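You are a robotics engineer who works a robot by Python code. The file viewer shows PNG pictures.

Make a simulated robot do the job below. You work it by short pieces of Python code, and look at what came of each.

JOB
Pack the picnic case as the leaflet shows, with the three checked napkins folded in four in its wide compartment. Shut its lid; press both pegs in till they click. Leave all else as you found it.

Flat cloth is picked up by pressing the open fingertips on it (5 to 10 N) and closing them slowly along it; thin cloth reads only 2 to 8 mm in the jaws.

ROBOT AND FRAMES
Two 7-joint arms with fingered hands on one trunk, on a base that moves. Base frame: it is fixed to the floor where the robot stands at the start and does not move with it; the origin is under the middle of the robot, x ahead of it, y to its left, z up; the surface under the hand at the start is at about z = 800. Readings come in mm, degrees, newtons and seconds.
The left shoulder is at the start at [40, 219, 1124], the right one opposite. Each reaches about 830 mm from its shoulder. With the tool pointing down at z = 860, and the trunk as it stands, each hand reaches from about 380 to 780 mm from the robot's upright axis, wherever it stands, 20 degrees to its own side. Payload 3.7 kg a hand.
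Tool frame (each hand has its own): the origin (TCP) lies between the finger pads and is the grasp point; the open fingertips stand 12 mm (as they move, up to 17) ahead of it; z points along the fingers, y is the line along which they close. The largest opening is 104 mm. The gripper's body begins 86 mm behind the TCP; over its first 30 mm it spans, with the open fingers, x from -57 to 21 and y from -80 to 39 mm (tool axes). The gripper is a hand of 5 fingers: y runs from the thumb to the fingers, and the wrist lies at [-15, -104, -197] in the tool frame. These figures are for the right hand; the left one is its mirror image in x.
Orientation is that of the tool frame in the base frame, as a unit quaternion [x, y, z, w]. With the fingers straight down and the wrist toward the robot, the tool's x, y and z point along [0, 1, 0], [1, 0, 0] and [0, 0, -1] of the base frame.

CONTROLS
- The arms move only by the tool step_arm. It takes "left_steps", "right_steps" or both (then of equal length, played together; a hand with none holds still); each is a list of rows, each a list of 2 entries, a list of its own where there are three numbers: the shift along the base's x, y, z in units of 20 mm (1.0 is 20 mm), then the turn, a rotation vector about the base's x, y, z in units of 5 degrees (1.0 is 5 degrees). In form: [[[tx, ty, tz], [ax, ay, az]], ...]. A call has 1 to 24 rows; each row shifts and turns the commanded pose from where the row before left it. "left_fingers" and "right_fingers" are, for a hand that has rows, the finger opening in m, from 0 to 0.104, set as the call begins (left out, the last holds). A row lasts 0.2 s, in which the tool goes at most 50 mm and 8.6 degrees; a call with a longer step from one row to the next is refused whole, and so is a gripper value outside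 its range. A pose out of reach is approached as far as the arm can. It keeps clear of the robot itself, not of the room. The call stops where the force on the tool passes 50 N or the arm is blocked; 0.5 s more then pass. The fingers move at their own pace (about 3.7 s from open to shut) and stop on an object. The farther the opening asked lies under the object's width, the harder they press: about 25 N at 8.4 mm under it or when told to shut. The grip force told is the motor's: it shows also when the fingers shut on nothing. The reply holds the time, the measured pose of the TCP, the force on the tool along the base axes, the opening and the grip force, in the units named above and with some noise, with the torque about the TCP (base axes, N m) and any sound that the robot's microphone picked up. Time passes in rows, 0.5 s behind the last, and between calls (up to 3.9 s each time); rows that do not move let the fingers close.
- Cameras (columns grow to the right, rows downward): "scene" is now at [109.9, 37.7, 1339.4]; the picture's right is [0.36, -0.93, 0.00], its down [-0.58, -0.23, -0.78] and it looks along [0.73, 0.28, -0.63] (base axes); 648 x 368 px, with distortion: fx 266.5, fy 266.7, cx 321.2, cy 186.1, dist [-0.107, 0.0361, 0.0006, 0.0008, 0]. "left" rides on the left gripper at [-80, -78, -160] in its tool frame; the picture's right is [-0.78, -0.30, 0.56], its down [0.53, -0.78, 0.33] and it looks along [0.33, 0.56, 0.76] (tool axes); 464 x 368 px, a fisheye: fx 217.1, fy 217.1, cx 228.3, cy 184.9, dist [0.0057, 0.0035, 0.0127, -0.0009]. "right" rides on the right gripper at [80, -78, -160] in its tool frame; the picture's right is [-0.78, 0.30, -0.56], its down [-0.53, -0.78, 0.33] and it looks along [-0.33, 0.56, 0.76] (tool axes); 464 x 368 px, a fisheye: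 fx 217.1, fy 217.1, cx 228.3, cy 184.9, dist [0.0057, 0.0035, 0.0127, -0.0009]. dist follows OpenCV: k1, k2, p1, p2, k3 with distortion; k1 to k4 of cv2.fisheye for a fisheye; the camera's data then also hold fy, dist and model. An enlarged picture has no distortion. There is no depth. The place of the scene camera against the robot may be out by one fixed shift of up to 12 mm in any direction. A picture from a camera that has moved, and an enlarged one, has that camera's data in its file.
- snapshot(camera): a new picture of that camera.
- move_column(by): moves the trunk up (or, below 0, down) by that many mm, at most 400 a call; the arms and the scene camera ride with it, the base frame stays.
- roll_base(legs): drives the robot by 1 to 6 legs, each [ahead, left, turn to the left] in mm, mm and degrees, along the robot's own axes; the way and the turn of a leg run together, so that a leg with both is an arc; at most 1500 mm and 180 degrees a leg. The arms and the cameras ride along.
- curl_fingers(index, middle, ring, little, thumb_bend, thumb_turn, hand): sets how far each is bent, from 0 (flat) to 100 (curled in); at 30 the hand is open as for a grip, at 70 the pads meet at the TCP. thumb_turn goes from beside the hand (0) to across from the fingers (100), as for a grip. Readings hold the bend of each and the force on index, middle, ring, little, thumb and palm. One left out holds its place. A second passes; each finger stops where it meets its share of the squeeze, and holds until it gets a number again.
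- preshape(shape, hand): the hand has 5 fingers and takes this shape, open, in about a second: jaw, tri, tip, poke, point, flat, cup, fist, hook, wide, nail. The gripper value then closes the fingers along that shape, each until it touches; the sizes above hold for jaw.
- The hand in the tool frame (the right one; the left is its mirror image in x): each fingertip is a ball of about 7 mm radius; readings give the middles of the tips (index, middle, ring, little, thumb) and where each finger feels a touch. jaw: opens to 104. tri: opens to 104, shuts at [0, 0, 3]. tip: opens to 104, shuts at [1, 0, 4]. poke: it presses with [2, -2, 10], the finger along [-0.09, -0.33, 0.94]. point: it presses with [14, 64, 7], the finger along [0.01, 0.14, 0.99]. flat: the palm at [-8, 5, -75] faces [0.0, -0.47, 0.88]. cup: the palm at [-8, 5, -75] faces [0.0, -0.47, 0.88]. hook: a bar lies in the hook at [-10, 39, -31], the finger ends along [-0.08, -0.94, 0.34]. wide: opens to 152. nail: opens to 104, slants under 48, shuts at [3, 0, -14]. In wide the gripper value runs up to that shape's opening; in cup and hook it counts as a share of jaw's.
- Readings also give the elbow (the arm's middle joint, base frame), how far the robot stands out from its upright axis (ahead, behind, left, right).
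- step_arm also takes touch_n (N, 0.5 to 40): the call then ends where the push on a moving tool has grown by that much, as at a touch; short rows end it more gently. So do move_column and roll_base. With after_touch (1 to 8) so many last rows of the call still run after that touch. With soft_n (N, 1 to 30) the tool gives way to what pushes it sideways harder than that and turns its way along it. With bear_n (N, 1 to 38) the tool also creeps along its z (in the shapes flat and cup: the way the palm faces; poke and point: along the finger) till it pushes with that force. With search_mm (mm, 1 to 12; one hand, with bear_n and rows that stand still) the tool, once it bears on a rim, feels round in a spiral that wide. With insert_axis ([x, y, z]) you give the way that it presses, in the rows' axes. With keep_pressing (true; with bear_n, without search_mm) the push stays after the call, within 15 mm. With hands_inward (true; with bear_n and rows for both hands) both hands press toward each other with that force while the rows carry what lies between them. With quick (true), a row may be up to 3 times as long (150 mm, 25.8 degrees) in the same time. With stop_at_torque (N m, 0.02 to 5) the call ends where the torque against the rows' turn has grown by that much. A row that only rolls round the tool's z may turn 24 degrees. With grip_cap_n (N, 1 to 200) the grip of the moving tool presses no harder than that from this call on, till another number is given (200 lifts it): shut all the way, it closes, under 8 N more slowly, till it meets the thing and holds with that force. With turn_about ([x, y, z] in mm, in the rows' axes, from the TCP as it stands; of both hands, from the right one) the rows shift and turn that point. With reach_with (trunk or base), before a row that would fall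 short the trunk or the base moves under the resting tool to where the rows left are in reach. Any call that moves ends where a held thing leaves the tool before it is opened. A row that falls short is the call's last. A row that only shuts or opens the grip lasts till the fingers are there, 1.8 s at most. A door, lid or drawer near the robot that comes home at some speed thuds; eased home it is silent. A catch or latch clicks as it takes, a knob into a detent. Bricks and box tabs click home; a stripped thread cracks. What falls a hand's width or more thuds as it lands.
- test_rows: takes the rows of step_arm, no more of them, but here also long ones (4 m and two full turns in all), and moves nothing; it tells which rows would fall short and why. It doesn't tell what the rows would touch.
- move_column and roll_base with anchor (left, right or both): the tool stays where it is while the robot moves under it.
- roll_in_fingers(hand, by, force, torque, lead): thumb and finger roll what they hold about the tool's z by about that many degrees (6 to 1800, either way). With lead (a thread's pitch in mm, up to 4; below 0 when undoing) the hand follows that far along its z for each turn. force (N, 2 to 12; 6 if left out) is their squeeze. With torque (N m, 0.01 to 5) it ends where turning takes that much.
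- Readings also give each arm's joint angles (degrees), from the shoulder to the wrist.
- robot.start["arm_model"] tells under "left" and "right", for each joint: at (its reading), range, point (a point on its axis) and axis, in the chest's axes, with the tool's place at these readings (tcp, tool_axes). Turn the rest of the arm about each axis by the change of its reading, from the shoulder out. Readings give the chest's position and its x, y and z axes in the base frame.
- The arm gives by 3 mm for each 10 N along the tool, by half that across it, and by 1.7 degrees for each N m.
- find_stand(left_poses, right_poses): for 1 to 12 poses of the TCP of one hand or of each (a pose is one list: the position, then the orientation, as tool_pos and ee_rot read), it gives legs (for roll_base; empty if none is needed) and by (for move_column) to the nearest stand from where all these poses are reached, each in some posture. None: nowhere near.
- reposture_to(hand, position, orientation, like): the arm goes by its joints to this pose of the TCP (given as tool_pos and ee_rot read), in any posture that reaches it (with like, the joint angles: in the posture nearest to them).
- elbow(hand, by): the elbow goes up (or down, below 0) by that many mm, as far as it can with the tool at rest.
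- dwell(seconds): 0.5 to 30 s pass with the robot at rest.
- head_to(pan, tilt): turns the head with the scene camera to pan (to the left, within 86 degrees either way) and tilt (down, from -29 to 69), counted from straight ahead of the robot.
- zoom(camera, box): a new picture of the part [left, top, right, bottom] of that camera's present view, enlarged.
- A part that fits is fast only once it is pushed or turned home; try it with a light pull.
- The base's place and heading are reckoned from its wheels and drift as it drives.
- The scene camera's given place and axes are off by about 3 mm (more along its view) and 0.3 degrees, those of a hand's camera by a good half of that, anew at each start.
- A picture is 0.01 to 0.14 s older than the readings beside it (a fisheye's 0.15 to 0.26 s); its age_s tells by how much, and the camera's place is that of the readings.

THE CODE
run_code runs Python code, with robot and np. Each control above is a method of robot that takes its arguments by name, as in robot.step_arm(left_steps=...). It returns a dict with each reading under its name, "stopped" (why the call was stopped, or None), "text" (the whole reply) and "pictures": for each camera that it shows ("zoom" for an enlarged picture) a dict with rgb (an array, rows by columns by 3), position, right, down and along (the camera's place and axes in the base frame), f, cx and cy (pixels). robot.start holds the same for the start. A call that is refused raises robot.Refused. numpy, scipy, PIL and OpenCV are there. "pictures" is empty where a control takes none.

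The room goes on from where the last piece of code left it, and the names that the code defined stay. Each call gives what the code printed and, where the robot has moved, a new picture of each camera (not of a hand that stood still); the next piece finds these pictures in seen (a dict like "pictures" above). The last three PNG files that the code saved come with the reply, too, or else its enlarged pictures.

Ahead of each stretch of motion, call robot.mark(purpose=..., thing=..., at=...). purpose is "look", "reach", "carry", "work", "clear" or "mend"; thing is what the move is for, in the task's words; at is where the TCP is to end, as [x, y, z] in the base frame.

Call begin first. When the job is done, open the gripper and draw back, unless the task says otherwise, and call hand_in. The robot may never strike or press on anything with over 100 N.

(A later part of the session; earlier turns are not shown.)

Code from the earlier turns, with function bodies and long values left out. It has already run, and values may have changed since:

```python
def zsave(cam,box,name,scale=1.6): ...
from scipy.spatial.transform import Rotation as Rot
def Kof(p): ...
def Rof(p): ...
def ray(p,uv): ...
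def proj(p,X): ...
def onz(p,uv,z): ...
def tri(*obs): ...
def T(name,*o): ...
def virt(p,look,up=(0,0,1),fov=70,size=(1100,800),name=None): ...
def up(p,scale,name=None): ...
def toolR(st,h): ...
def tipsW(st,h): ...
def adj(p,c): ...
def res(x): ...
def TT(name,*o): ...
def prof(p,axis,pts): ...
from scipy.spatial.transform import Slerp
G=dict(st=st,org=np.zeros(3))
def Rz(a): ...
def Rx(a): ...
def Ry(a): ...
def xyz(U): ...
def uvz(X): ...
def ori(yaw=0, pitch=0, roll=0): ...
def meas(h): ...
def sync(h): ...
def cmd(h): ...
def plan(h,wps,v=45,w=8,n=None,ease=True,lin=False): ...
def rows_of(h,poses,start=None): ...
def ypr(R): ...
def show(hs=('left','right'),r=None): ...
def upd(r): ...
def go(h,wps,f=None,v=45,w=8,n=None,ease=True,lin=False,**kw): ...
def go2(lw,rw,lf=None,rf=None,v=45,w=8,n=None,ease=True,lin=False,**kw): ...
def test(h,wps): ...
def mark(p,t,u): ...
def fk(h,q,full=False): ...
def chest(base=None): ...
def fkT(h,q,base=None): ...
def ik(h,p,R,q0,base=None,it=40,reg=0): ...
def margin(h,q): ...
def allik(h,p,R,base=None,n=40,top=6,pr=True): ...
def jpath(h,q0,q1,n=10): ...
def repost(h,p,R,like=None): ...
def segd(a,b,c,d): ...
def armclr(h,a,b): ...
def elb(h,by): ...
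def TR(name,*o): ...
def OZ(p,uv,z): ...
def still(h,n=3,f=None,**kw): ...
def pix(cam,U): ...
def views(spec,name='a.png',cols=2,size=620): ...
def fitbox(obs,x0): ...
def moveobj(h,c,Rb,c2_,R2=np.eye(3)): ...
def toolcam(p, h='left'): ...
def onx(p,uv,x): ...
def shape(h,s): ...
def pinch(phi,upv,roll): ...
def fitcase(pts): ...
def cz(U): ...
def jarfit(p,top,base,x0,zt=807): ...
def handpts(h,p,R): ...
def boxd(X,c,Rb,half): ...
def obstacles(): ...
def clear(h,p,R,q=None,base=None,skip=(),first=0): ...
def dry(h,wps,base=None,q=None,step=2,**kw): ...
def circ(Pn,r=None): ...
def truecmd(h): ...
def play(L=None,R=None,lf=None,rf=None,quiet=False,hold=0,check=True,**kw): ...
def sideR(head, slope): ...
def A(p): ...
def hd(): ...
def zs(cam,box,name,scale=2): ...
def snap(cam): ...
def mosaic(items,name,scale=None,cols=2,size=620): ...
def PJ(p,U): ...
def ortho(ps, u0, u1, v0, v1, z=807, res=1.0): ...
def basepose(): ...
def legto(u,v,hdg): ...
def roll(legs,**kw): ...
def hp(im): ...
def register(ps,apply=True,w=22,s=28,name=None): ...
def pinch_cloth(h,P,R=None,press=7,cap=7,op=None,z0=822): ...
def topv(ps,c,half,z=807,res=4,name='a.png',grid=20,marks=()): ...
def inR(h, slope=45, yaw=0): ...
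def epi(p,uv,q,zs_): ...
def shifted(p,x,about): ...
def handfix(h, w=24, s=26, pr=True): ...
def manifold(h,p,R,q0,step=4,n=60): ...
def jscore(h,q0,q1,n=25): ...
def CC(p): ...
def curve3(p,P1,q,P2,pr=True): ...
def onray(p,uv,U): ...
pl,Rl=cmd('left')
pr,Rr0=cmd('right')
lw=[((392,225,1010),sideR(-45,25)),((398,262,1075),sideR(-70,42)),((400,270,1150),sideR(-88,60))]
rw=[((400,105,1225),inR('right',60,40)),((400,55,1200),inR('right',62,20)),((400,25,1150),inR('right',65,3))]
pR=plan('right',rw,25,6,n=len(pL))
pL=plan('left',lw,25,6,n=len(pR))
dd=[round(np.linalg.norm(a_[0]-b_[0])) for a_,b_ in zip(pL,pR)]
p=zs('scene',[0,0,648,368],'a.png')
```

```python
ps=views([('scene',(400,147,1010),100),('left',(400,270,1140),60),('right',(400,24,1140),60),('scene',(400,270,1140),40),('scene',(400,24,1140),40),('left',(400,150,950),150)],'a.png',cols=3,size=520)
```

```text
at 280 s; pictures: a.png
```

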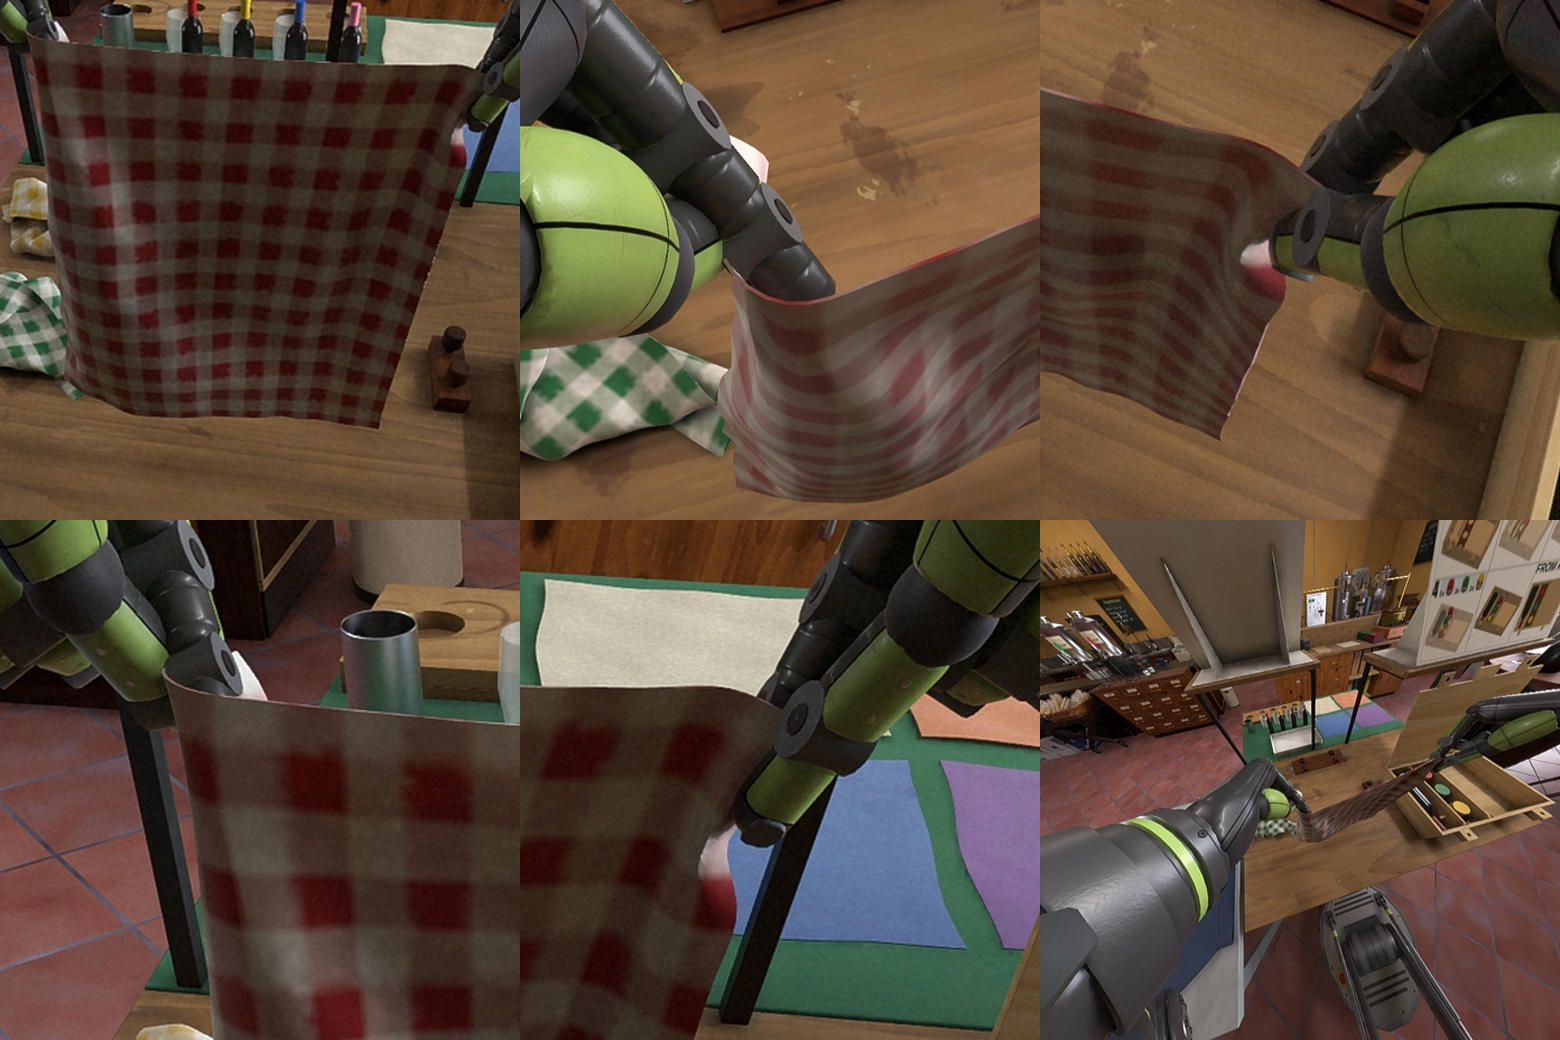

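```python
print(G['st']['left_fingertips'],G['st']['right_fingertips'])
RL0=cmd('left')[1].copy(); RR0=cmd('right')[1].copy()
def pair(path,vl,vr,RL=None,RR=None):
    RL=RL0 if RL is None else RL; RR=RR0 if RR is None else RR
    return [((u,vl,z),Ry(t)@RL) for u,z,t in path],[((u,vr,z),Ry(t)@RR) for u,z,t in path]
path=[(465,1102,0),(452,1073,0),(400,1040,3),(272,925,12),(300,940,15),(370,905,20),(432,830,25)]
lw,rw=pair(path,268,23)
test('left',lw);test('right',rw)
dry('left',lw);dry('right',rw)
for yaw in (90,-90):
    print(yaw); allik('right',(380,147,812),ori(yaw,1,0))
allik('right',(470,-415,835),ori(0,0,0))
```

```text
[[-5.6, -20.2, -7.5], [8.2, 1.4, -58.2], [25.7, -4.1, -65.6], [36.7, -4.6, -70.1], [6.3, 13.2, -5.2]] [[2.4, 5.0, 4.3], [-8.2, -2.6, -57.8], [-24.2, -3.9, -66.5], [-37.0, -5.3, -70.0], [-0.9, -4.6, 3.4]]
left every row is in reach
left fingertips at the last pose, as now bent (base frame): [[290.0, 405.0, 847.0], [307.0, 454.0, 870.0], [295.0, 468.0, 872.0], [289.0, 479.0, 870.0], [310.0, 424.0, 826.0]]
right every row is in reach
right fingertips at the last pose, as now bent (base frame): [[392.0, 189.0, 825.0], [420.0, 161.0, 876.0], [427.0, 144.0, 875.0], [430.0, 131.0, 875.0], [385.0, 183.0, 828.0]]
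[ 419.  269. 1145.] e 0 m 17 {}
[ 458.  268. 1082.] e 0 m 25 {}
[ 388.  268. 1030.] e 0 m 24 {}
[321. 268. 972.] e 0 m 16 {}
[286. 268. 935.] e 0 m 13 {}
[365. 268. 908.] e 0 m 27 {}
[424. 268. 843.] e 0 m 32 {'table': (12, 1)}
[432. 268. 830.] e 0 m 33 {'table': (-2, 1)}
[ 419.   24. 1145.] e 0 m 38 {}
[ 458.   23. 1082.] e 0 m 46 {}
[ 388.   23. 1030.] e 0 m 32 {}
[321.  23. 972.] e 0 m 17 {}
[286.  23. 935.] e 0 m 14 {}
[365.  23. 908.] e 0 m 37 {}
[424.  23. 843.] e 0 m 54 {'pegs': (-8, 4), 'table': (12, 1)}
[432.  23. 830.] e 0 m 55 {'case': (56, 7), 'pegs': (-16, 4), 'table': (-1, 1)}
90
   [80, 21, -96, 80, 106, -47, -41] m 44 elb [ 236. -201. 1066.] wr [ 395.   39. 1007.]
   [56, 16, -58, 80, 77, -72, -40] m 39 elb [ 201. -176.  958.] wr [ 395.   39. 1007.]
   [85, 20, -104, 80, -66, 43, 136] m 36 elb [ 241. -197. 1089.] wr [ 395.   39. 1007.]
   [73, 21, -85, 80, -83, 55, 141] m 31 elb [ 228. -201. 1032.] wr [ 395.   39. 1007.]
   [95, 16, -120, 80, -45, 33, 126] m 27 elb [ 247. -178. 1138.] wr [ 395.   39. 1007.]
   [103, 10, -135, 80, -17, 28, 108] m 12 elb [ 247. -148. 1179.] wr [ 395.   39. 1007.]
-90
   [85, -18, -111, 48, -96, 108, -24] m 5 elb [ 232.    7. 1091.] wr [ 365.  255. 1007.]
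   [80, -16, -100, 48, 71, -113, 154] m 2 elb [ 230.    1. 1066.] wr [ 365.  255. 1007.]
   [94, -22, -130, 48, -74, 97, -25] m 1 elb [ 224.   29. 1130.] wr [ 365.  255. 1007.]
   [66, 66, -69, 62, 85, -47, -6] m 60 elb [  77. -389. 1067.] wr [ 365. -430. 1032.]
   [46, 58, -30, 62, 67, -60, -10] m 55 elb [  79. -370. 1008.] wr [ 365. -430. 1032.]
   [84, 66, -100, 62, 99, -39, -6] m 47 elb [  83. -391. 1103.] wr [ 365. -430. 1032.]
   [41, 49, -10, 62, 54, -68, -15] m 47 elb [  90. -345.  974.] wr [ 365. -430. 1032.]
   [61, 11, 61, 62, -15, -84, -58] m 31 elb [ 211. -186.  979.] wr [ 365. -430. 1032.]
   [101, 15, 129, 62, 101, 51, 90] m 18 elb [ 237. -204. 1168.] wr [ 365. -430. 1032.]
at 280 s; pictures: scene
```

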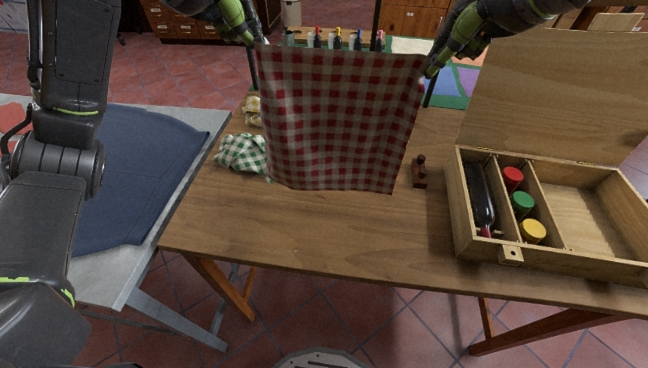

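```python
path=[(436,1104,0),(426,1074,0),(376,1040,4),(256,936,15)]
lw,rw=pair(path,276,31)
test('left',lw);test('right',rw)
mark('work','red napkin: lay the lower half for the first fold',(256,153,936))
go2(lw,rw,v=26,w=5)
ps=views([('scene',(350,150,830),110),('left',(380,230,815),130),('right',(380,70,815),130)],'a.png',cols=3,size=600)
pz=zs('scene',[150,90,450,300],None)
topv([pz],(360,150),190,z=808,res=2.4,name='b.png')
```

```text
left every row is in reach
left fingertips at the last pose, as now bent (base frame): [[120.0, 348.0, 951.0], [133.0, 395.0, 979.0], [121.0, 410.0, 980.0], [115.0, 421.0, 977.0], [144.0, 368.0, 934.0]]
right every row is in reach
right fingertips at the last pose, as now bent (base frame): [[225.0, 133.0, 932.0], [246.0, 102.0, 985.0], [252.0, 85.0, 984.0], [255.0, 72.0, 983.0], [218.0, 127.0, 933.0]]
L [256.1 276.7 934.9] ypr [ 10.6 -17.6 -28.3] d [ 0.1  0.7 -1.1] F [ 0.5 -0.2 -0.5] Tq [-0.02, 0.03, -0.02] op 0.0 grip 25.0 [0.1, 0.0, 0.0, 0.0, 0.0, 0.0] elb [ 43. 594. 984.] q [33, 57, -23, 136, 71, -86, 72]
R [255.7  31.2 935.3] ypr [ -4.2 -16.7  24.8] d [-0.3  0.2 -0.7] F [-0.2 -0.2  0.2] Tq [0.03, -0.06, 0.01] op 0.0 grip 24.8 [0.0, 0.1, 0.1, 0.1, 0.0, 0.0] elb [ 134. -354. 1103.] q [83, 55, -81, 135, 70, -70, 91]
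at 284 s; pictures: scene, right, left, a.png, b.png
```

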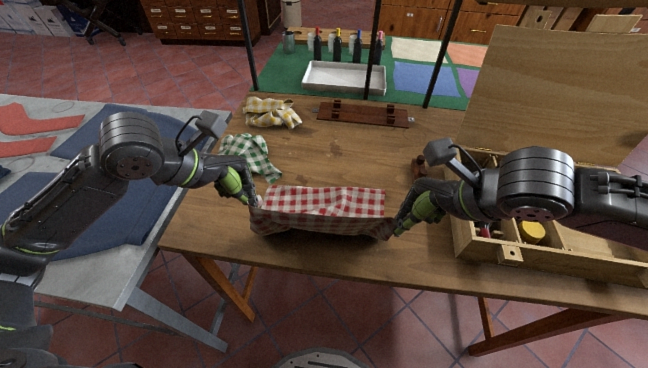

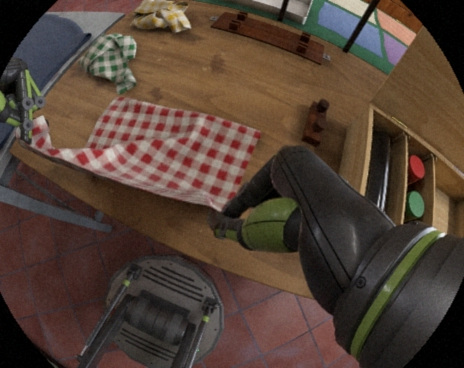

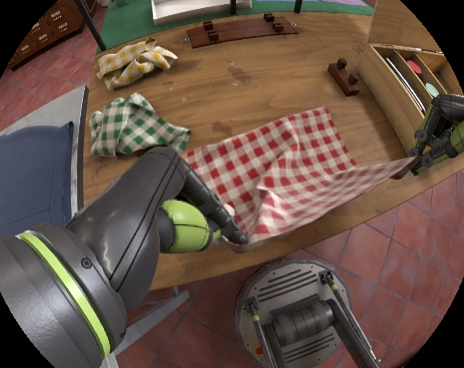

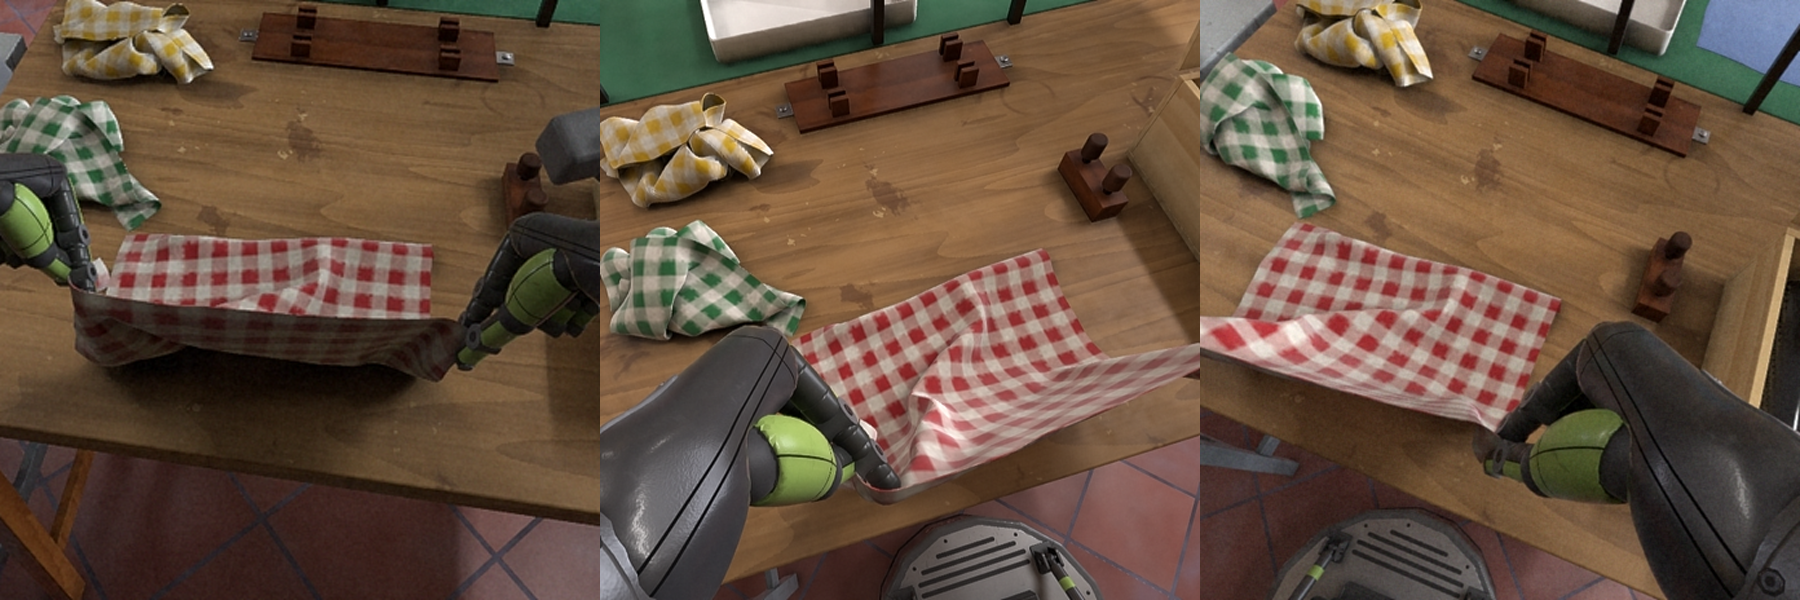

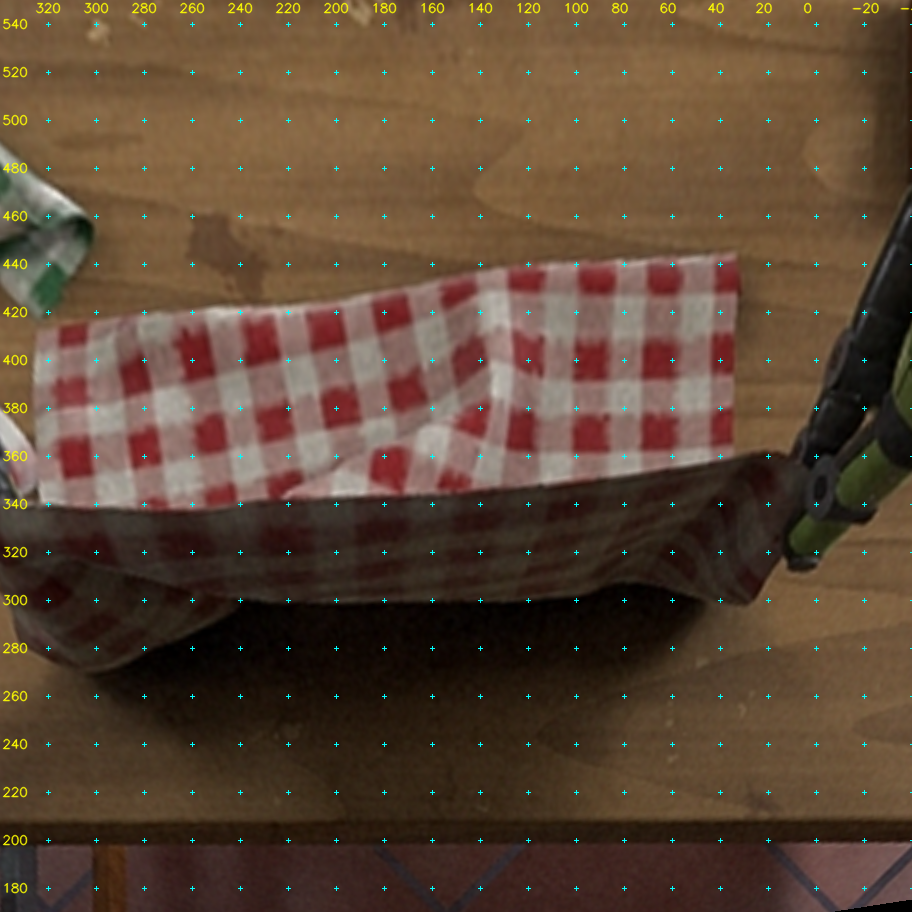

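```python
ps=views([('left',(330,190,840),70),('right',(330,190,840),80),('scene',(300,260,860),45),('left',(256,276,935),40)],'a.png',cols=2,size=760)
```

```text
at 284 s; pictures: a.png
```

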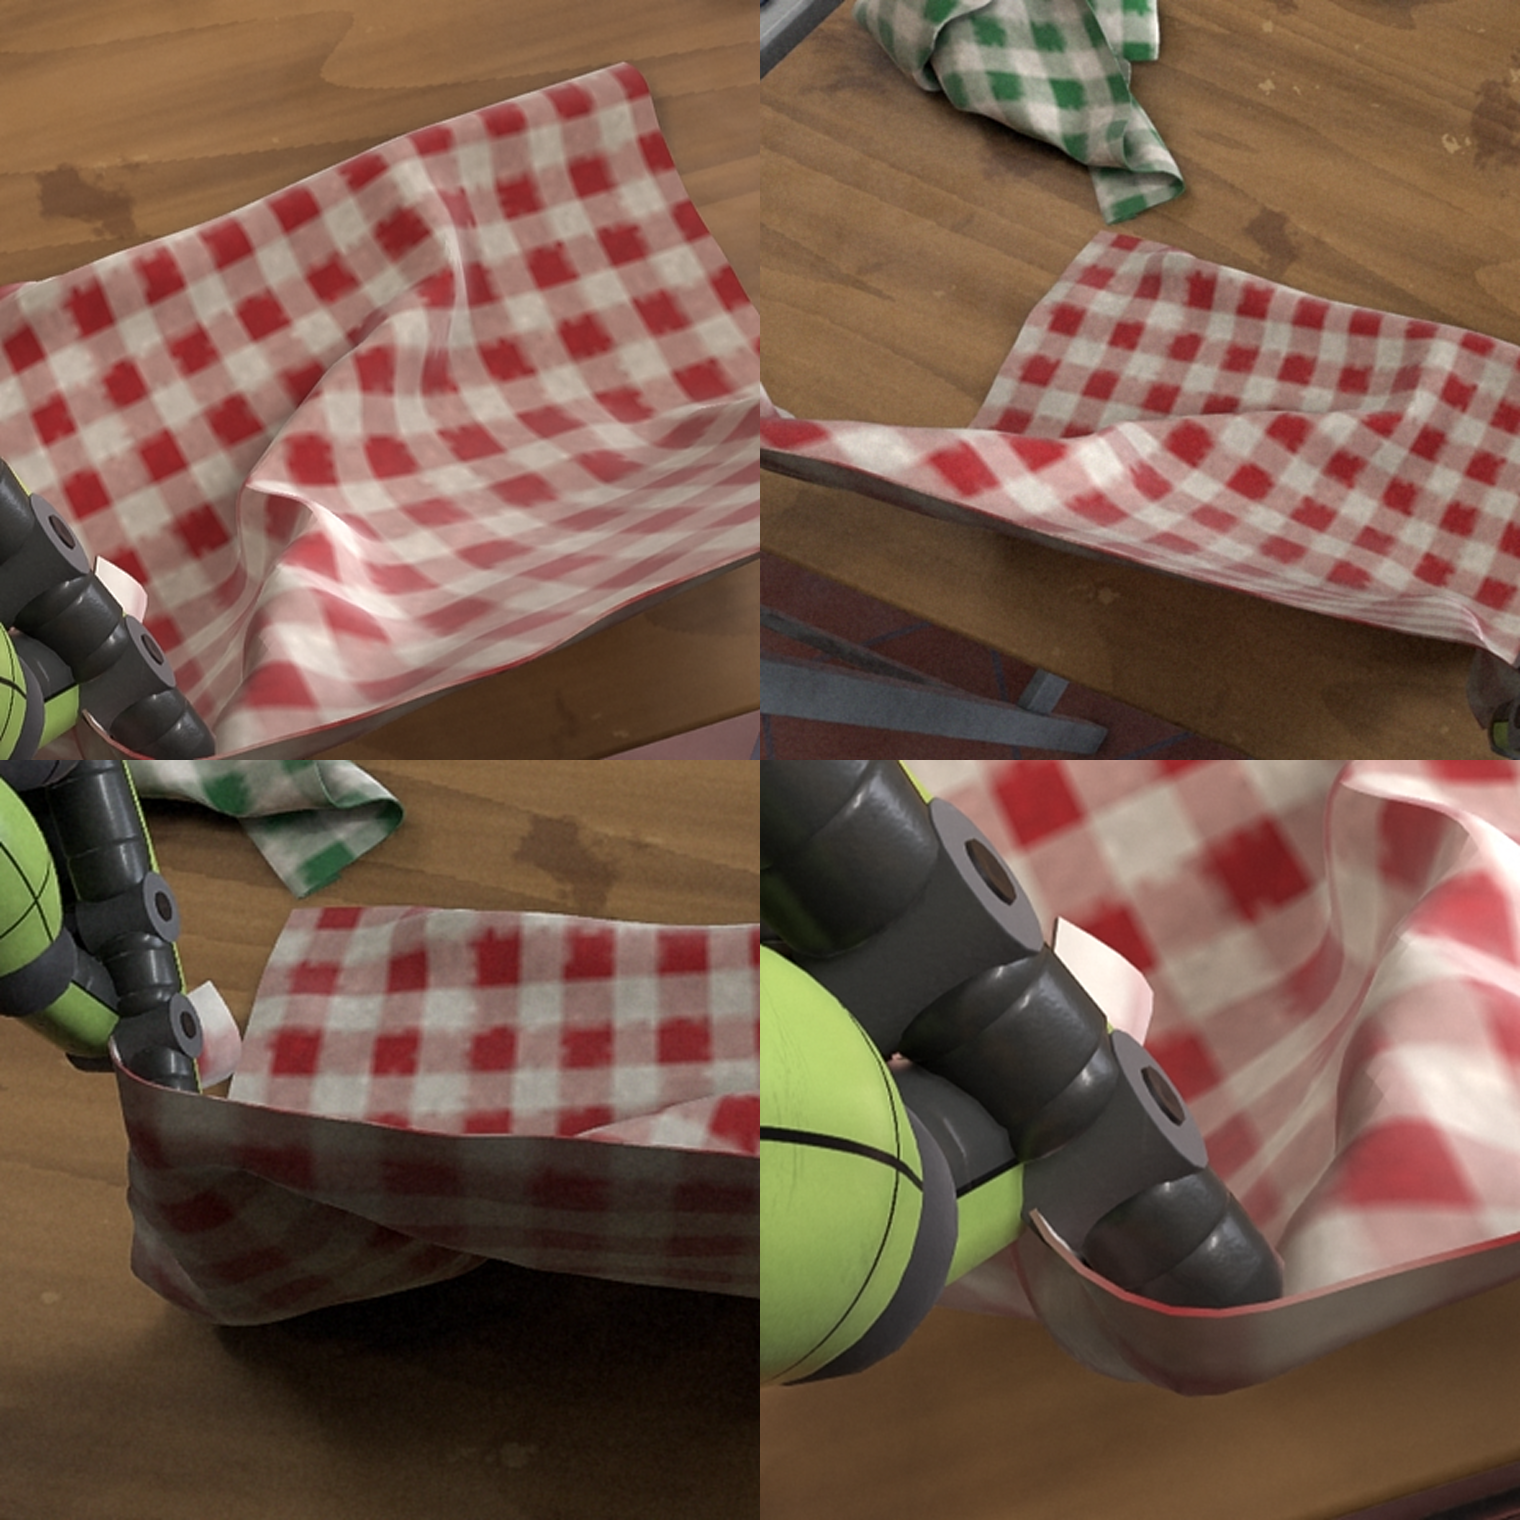

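```python
mark('work','red napkin: line the held edge up with the laid half',(258,168,948))
Rz6=Rz(6)
go2([((243,290,958),Rz6@Ry(15)@RL0)],[((272,46,942),Rz6@Ry(15)@RR0)],v=12,w=4)
ps=views([('left',(330,190,840),80),('right',(330,190,840),90)],'a.png',cols=2,size=700)
pz=zs('scene',[150,90,450,300],None)
topv([pz],(360,170),190,z=808,res=2.4,name='b.png')
```

```text
L [243.5 291.  956.4] ypr [ 16.4 -17.6 -28.4] d [ 0.5  1.  -1.6] F [ 0.6 -0.2 -0.8] Tq [-0.05, 0.02, -0.02] op 0.0 grip 25.3 [0.1, 0.0, 0.1, 0.0, 0.0, 0.1] elb [  31.  607. 1001.] q [33, 61, -19, 140, 74, -88, 80]
R [272.   46.9 941.7] ypr [  1.9 -16.3  25.1] d [-0.   0.9 -0.3] F [-0.7  0.3 -0.3] Tq [0.02, -0.12, -0.04] op 0.0 grip 24.9 [0.0, 0.0, 0.1, 0.1, 0.1, 0.0] elb [ 148. -342. 1104.] q [84, 52, -80, 129, 74, -68, 83]
at 285 s; pictures: scene, right, left, a.png, b.png
```

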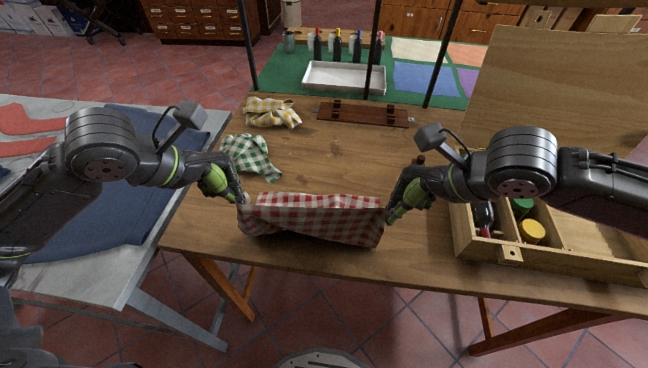

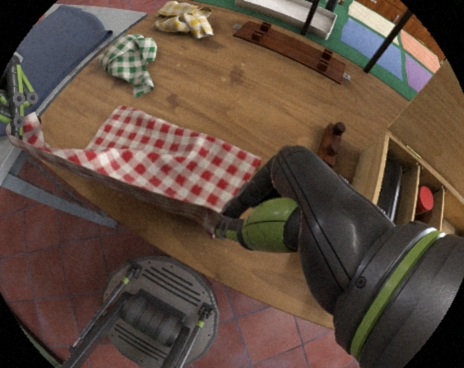

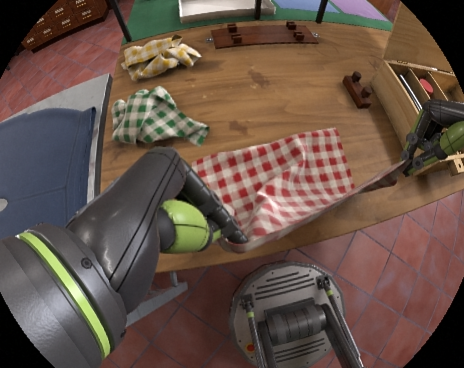

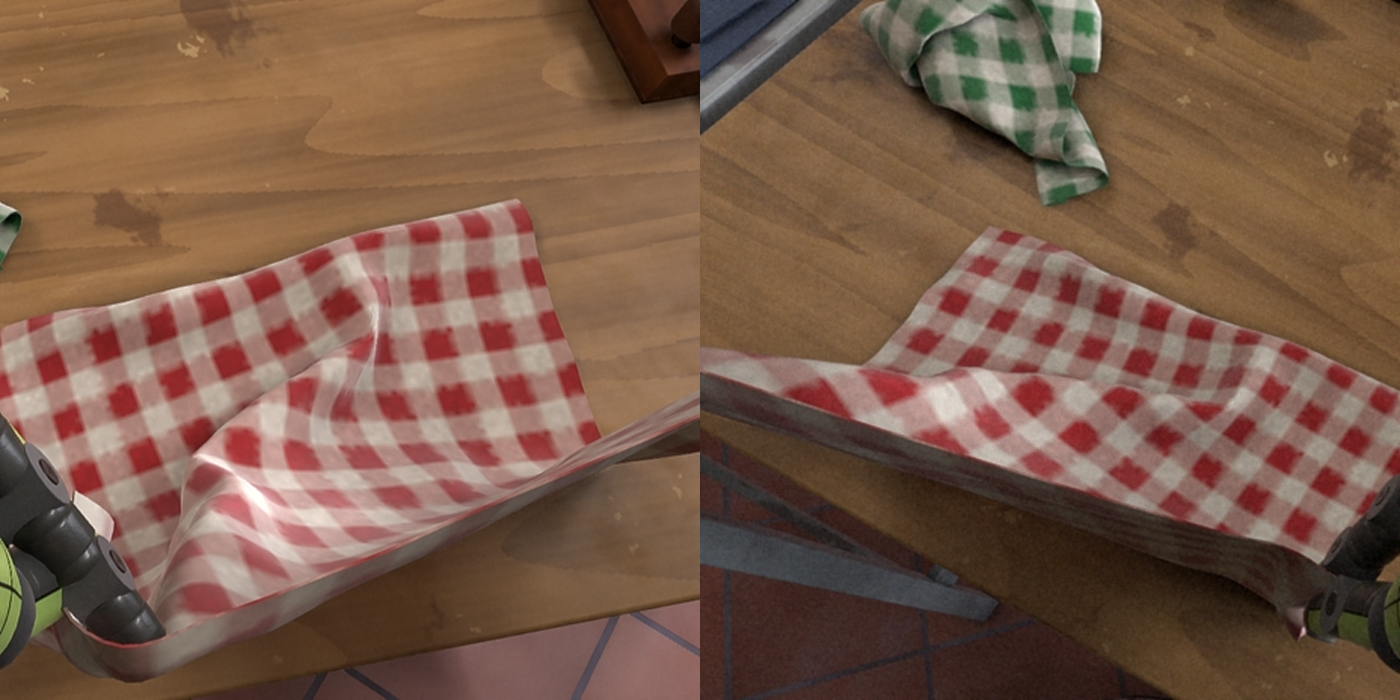

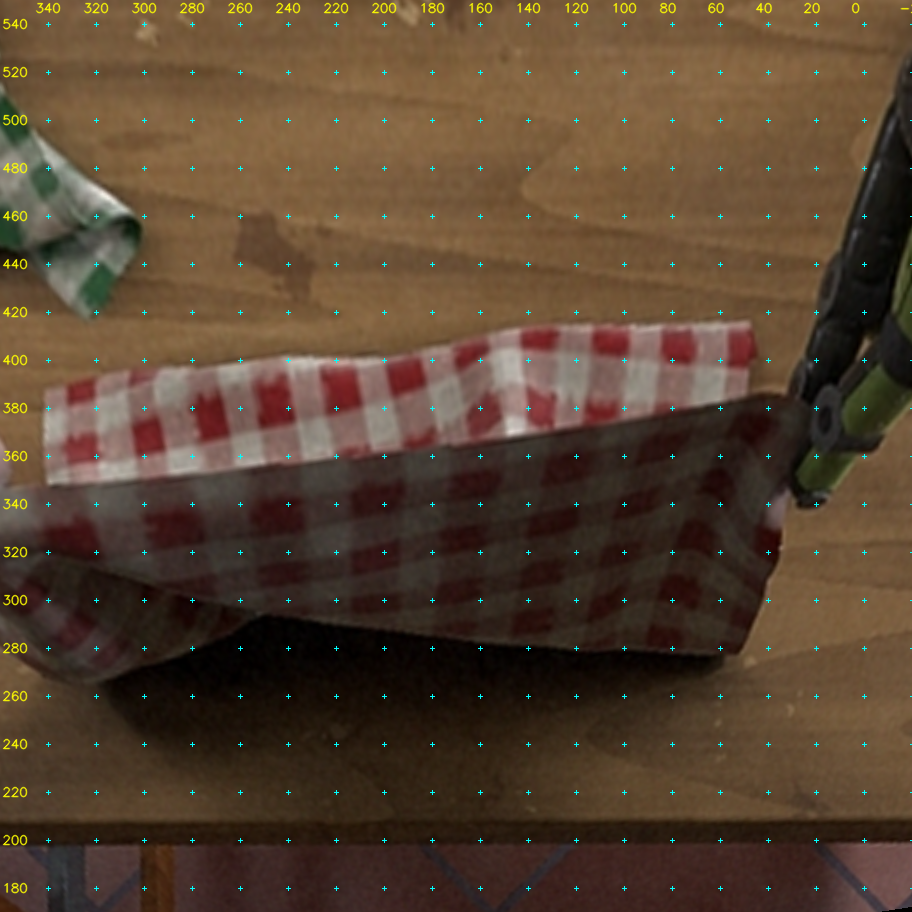

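```python
mark('work','red napkin: first fold, edge over to edge',(350,180,885))
lw=[((285,296,938),Rz6@Ry(17)@RL0),((338,302,890),Rz6@Ry(20)@RL0)]
rw=[((311,52,932),Rz6@Ry(17)@RR0),((362,58,890),Rz6@Ry(20)@RR0)]
go2(lw,rw,v=16,w=4)
ps=views([('left',(330,220,830),100),('right',(350,140,830),100),('scene',(330,190,830),70)],'a.png',cols=3,size=600)
pz=zs('scene',[150,90,450,300],None)
topv([pz],(360,190),190,z=808,res=2.4,name='b.png')
```

```text
L [338.1 302.6 889.5] ypr [ 19.  -22.8 -27.3] d [ 0.1  0.6 -0.5] F [ 0.4 -0.3 -0.7] Tq [-0.04, 0.01, -0.02] op 0.0 grip 25.0 [0.0, 0.1, 0.0, 0.1, 0.0, 0.0] elb [ 68. 571. 966.] q [37, 51, -29, 116, 66, -84, 65]
R [361.9  58.4 889.5] ypr [ -0.2 -22.1  24.5] d [-0.1  0.4 -0.5] F [-0.2  0.2  0.2] Tq [-0.01, -0.05, 0.01] op 0.0 grip 25.2 [0.1, 0.1, 0.0, 0.0, 0.1, 0.0] elb [ 185. -299. 1082.] q [80, 41, -84, 104, 80, -63, 67]
at 287 s; pictures: scene, right, left, a.png, b.png
```

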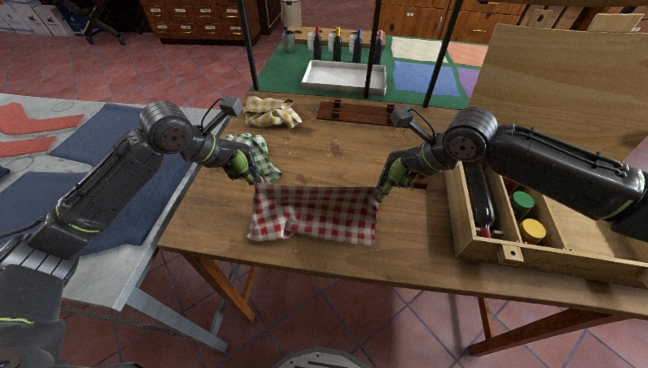

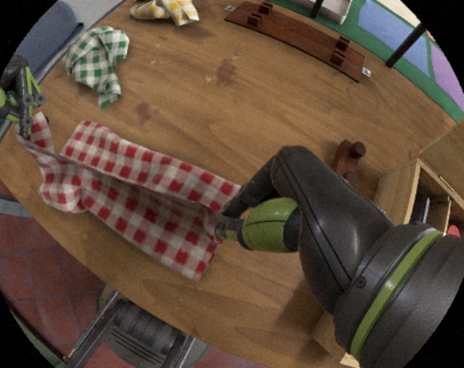

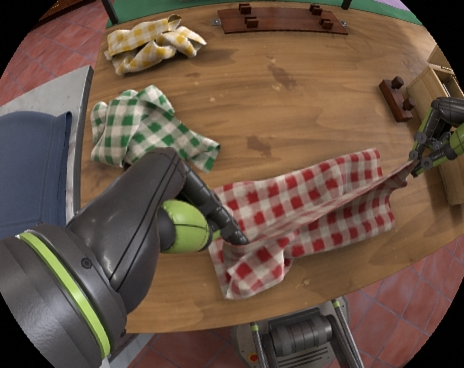

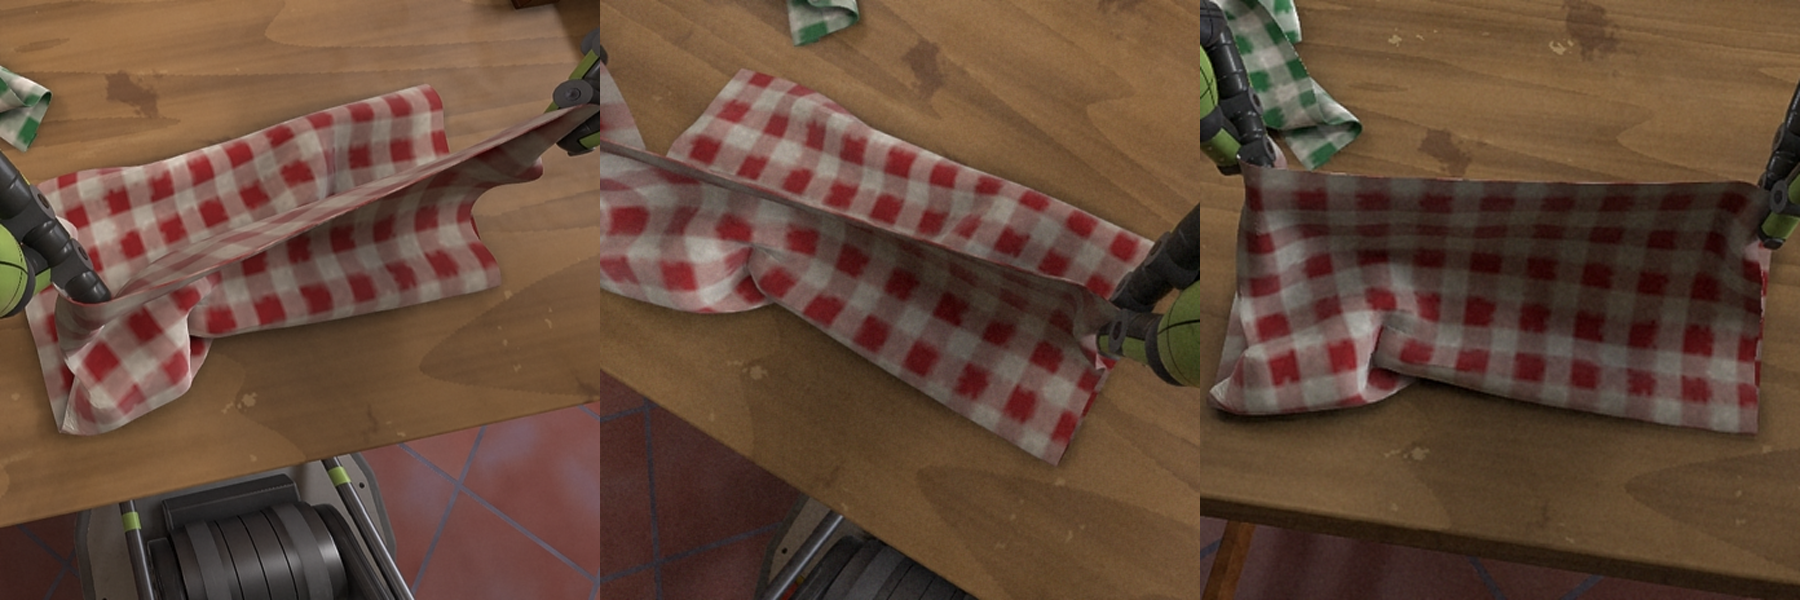

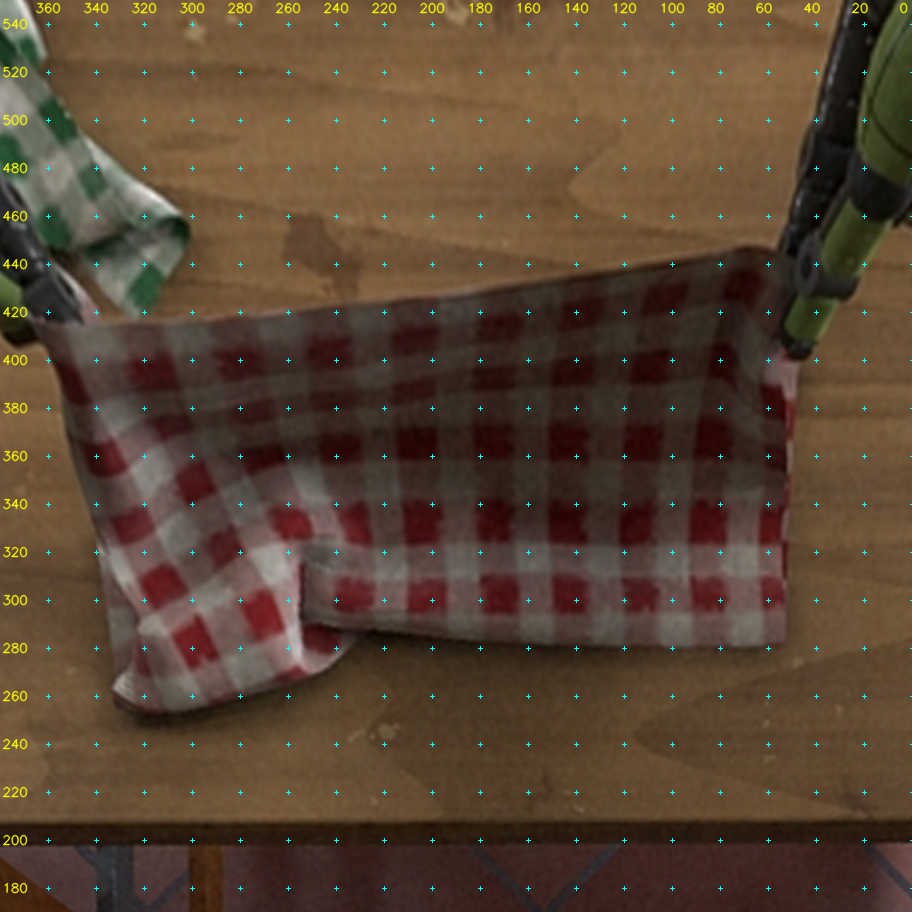

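```python
def pairw(O,hd_,path,RL,RR,d=245,dl=0):
    # O: midpoint of the far edge; hd_: heading of the laying axis; path: (x along axis, z, pitch)
    Z=Rz(hd_); lw=[];rw=[]
    for x,z,t in path:
        c=np.array([O[0],O[1],0])+Z@np.array([x,0,0])+[0,0,z]
        lw.append((c+Z@np.array([0,d/2+dl,0]),Z@Ry(t)@RL)); rw.append((c+Z@np.array([0,-d/2+dl,0]),Z@Ry(t)@RR))
    return lw,rw
path=[(-40,1000,10),(0,1105,0),(-10,1078,0),(-60,1030,4),(-150,935,10),(-90,885,15),(-20,830,15)]
for hd_,RL in [(-15,ori(70,-15,-10)),(-20,ori(75,-15,0)),(-25,ori(80,-20,0))]:
    lw,rw=pairw((445,140),hd_,path,RL,RR0,d=250)
    print(hd_)
    test('left',lw);test('right',rw)
    q=dry('left',lw,step=4);print(q.round());dry('right',rw,step=4)
```

```text
-15
left every row is in reach
left fingertips at the last pose, as now bent (base frame): [[331.0, 400.0, 845.0], [327.0, 442.0, 884.0], [312.0, 443.0, 894.0], [301.0, 446.0, 899.0], [325.0, 433.0, 829.0]]
right every row is in reach
right fingertips at the last pose, as now bent (base frame): [[357.0, 176.0, 825.0], [368.0, 140.0, 879.0], [370.0, 122.0, 878.0], [370.0, 109.0, 877.0], [349.0, 171.0, 826.0]]
[346. 299. 892.] e 0 m 28 {}
[414. 278. 959.] e 0 m 5 {}
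[ 477.  261. 1104.] e 0 m 3 {}
[363. 291. 981.] e 0 m 1 {}
[422. 276. 859.] e 0 m 12 {'table': (31, 1)}
[458. 266. 830.] e 0 m 18 {'table': (2, 1)}
[ 76.  23. -79.  71.  60. -97.  99.]
[362.  53. 906.] e 0 m 37 {}
[ 394.   23. 1061.] e 0 m 32 {}
[ 337.   40. 1014.] e 0 m 17 {}
[315.  45. 893.] e 0 m 17 {}
[393.  24. 830.] e 0 m 37 {'case': (56, 7), 'pegs': (17, 3), 'table': (5, 1)}
-20
left every row is in reach
left fingertips at the last pose, as now bent (base frame): [[344.0, 401.0, 843.0], [348.0, 440.0, 884.0], [334.0, 442.0, 897.0], [324.0, 445.0, 904.0], [336.0, 436.0, 830.0]]
right every row is in reach
right fingertips at the last pose, as now bent (base frame): [[346.0, 177.0, 825.0], [355.0, 140.0, 879.0], [355.0, 122.0, 878.0], [353.0, 109.0, 877.0], [338.0, 172.0, 826.0]]
[346. 300. 891.] e 0 m 28 {}
[412. 283. 943.] e 0 m 5 {}
[ 476.  262. 1067.] e 0 m 3 {}
[ 406.  287. 1007.] e 0 m 1 {}
[402. 289. 886.] e 0 m 7 {'table': (59, 1)}
[469. 264. 830.] e 0 m 16 {'table': (3, 1)}
[ 83.  12. -91.  52.  69. -99.  91.]
[362.  55. 902.] e 0 m 37 {}
[ 371.   32. 1030.] e 0 m 26 {}
[ 351.   41. 1035.] e 0 m 20 {}
[282.  66. 910.] e 0 m 10 {}
[383.  29. 830.] e 0 m 34 {'pegs': (30, 3), 'table': (5, 1)}
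-25
left every row is in reach
left fingertips at the last pose, as now bent (base frame): [[355.0, 404.0, 844.0], [359.0, 445.0, 883.0], [346.0, 447.0, 896.0], [336.0, 450.0, 903.0], [347.0, 437.0, 829.0]]
right every row is in reach
right fingertips at the last pose, as now bent (base frame): [[335.0, 178.0, 825.0], [341.0, 141.0, 879.0], [339.0, 123.0, 878.0], [337.0, 111.0, 877.0], [327.0, 174.0, 826.0]]
[348. 300. 891.] e 0 m 27 {}
[423. 283. 944.] e 0 m 5 {}
[ 487.  259. 1069.] e 0 m 4 {}
[ 419.  290. 1006.] e 0 m 3 {}
[415. 292. 886.] e 0 m 8 {'table': (56, 1)}
[480. 262. 830.] e 0 m 17 {'table': (0, 1)}
[ 82.   9. -90.  42.  71. -98.  85.]
[360.  57. 898.] e 0 m 37 {}
[ 358.   42. 1014.] e 0 m 22 {}
[ 354.   45. 1045.] e 0 m 20 {}
[266.  86. 918.] e 0 m 7 {}
[374.  35. 830.] e 0 m 31 {'pegs': (43, 3), 'table': (5, 1)}
at 287 s; pictures: scene
```

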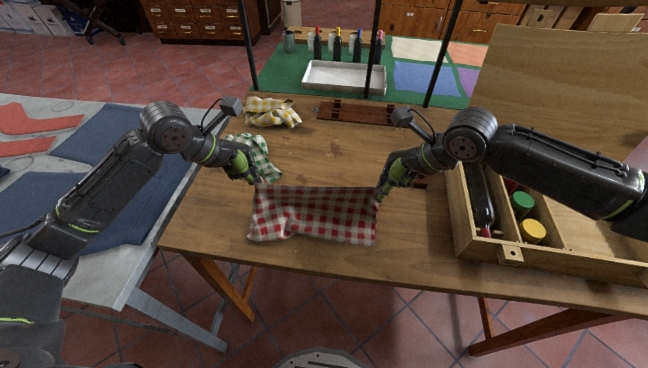

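```python
RLy=ori(75,0,-5)
lw,rw=pairw((445,130),-20,path,RLy,RR0,d=250)
q=dry('left',lw,step=5)
lw,rw=pairw((445,130),-20,[(0,1105,0)],RLy,RR0,d=248)
pl,pr=cmd('left'),cmd('right')
def mid(a,b,s,dz=0):
    R=Slerp([0,1],Rot.from_matrix([a[1],b[1]]))(s).as_matrix(); return (np.array(a[0])*(1-s)+np.array(b[0])*s+[0,0,dz],R)
ml=mid(pl,lw[0],.3,50); mr=mid(pr,rw[0],.3,50)
print(np.linalg.norm(ml[0]-mr[0]))
mark('mend','red napkin: lift to relay the kinked first fold',(445,130,1105))
go2([ml]+lw,[mr]+rw,v=30,w=7,hold=2)
ps=views([('scene',(440,130,970),85),('left',(440,130,950),150),('right',(440,130,950),150)],'a.png',cols=3,size=600)
```

```text
[346. 299. 891.] e 0 m 28 {}
[426. 270. 962.] e 0 m 6 {}
[ 473.  253. 1069.] e 0 m 4 {}
[365. 292. 911.] e 0 m 4 {}
[469. 254. 830.] e 0 m 17 {'table': (8, 0)}
240.86836635367348
L [ 488.4  246.6 1103.7] ypr [55.3 -0.1 -5. ] d [ 1.   0.1 -1.3] F [-0.5  0.2 -0.2] Tq [-0.03, -0.07, -0.04] op 0.0 grip 24.4 [0.0, 0.0, 0.1, 0.0, 0.0, 0.0] elb [ 222.  404. 1230.] q [110, 16, -89, 70, 68, -109, 102]
R [ 402.1   12.7 1104.5] ypr [-17.2  -0.1  24.9] d [-0.5 -0.8 -0.5] F [-1.2 -0.5  0.5] Tq [0.02, -0.09, 0.04] op 0.0 grip 24.4 [0.0, 0.0, 0.0, 0.1, 0.1, 0.0] elb [ 173. -309. 1186.] q [104, 44, -76, 112, 72, -84, 95]
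at 290 s; pictures: scene, right, left, a.png
```

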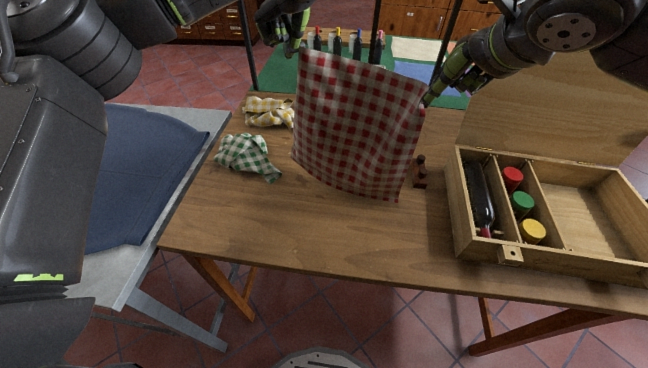

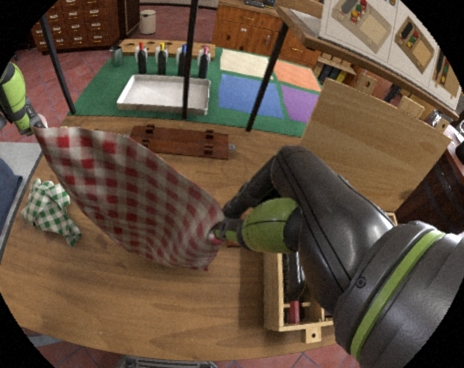

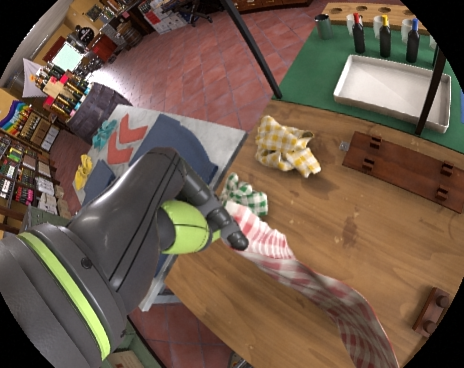

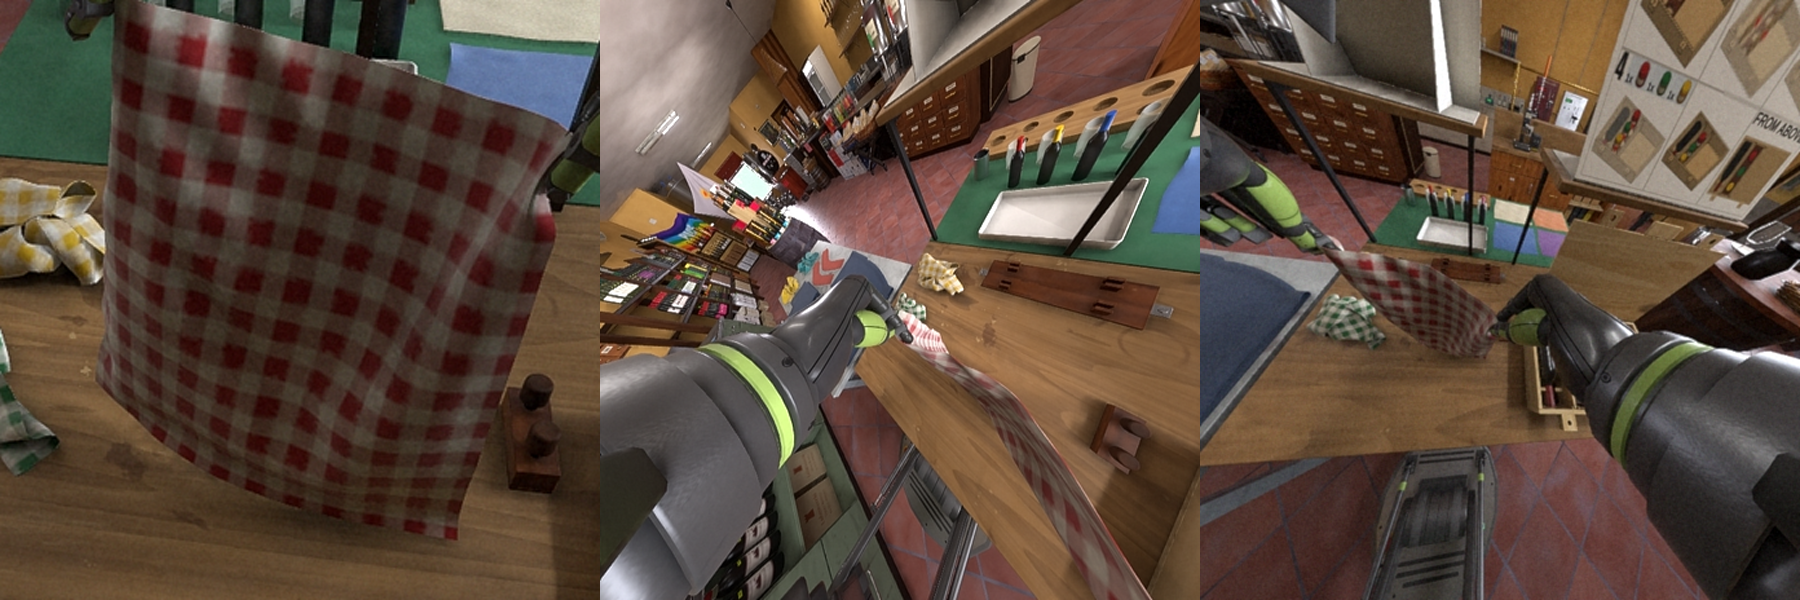

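```python
ps=views([('scene',(450,130,830),70),('right',(450,130,830),70),('left',(488,246,1100),45),('right',(488,246,1100),30),('scene',(488,246,1090),30),('scene',(402,13,1095),30)],'a.png',cols=3,size=560)
```

```text
at 293 s; pictures: a.png
```

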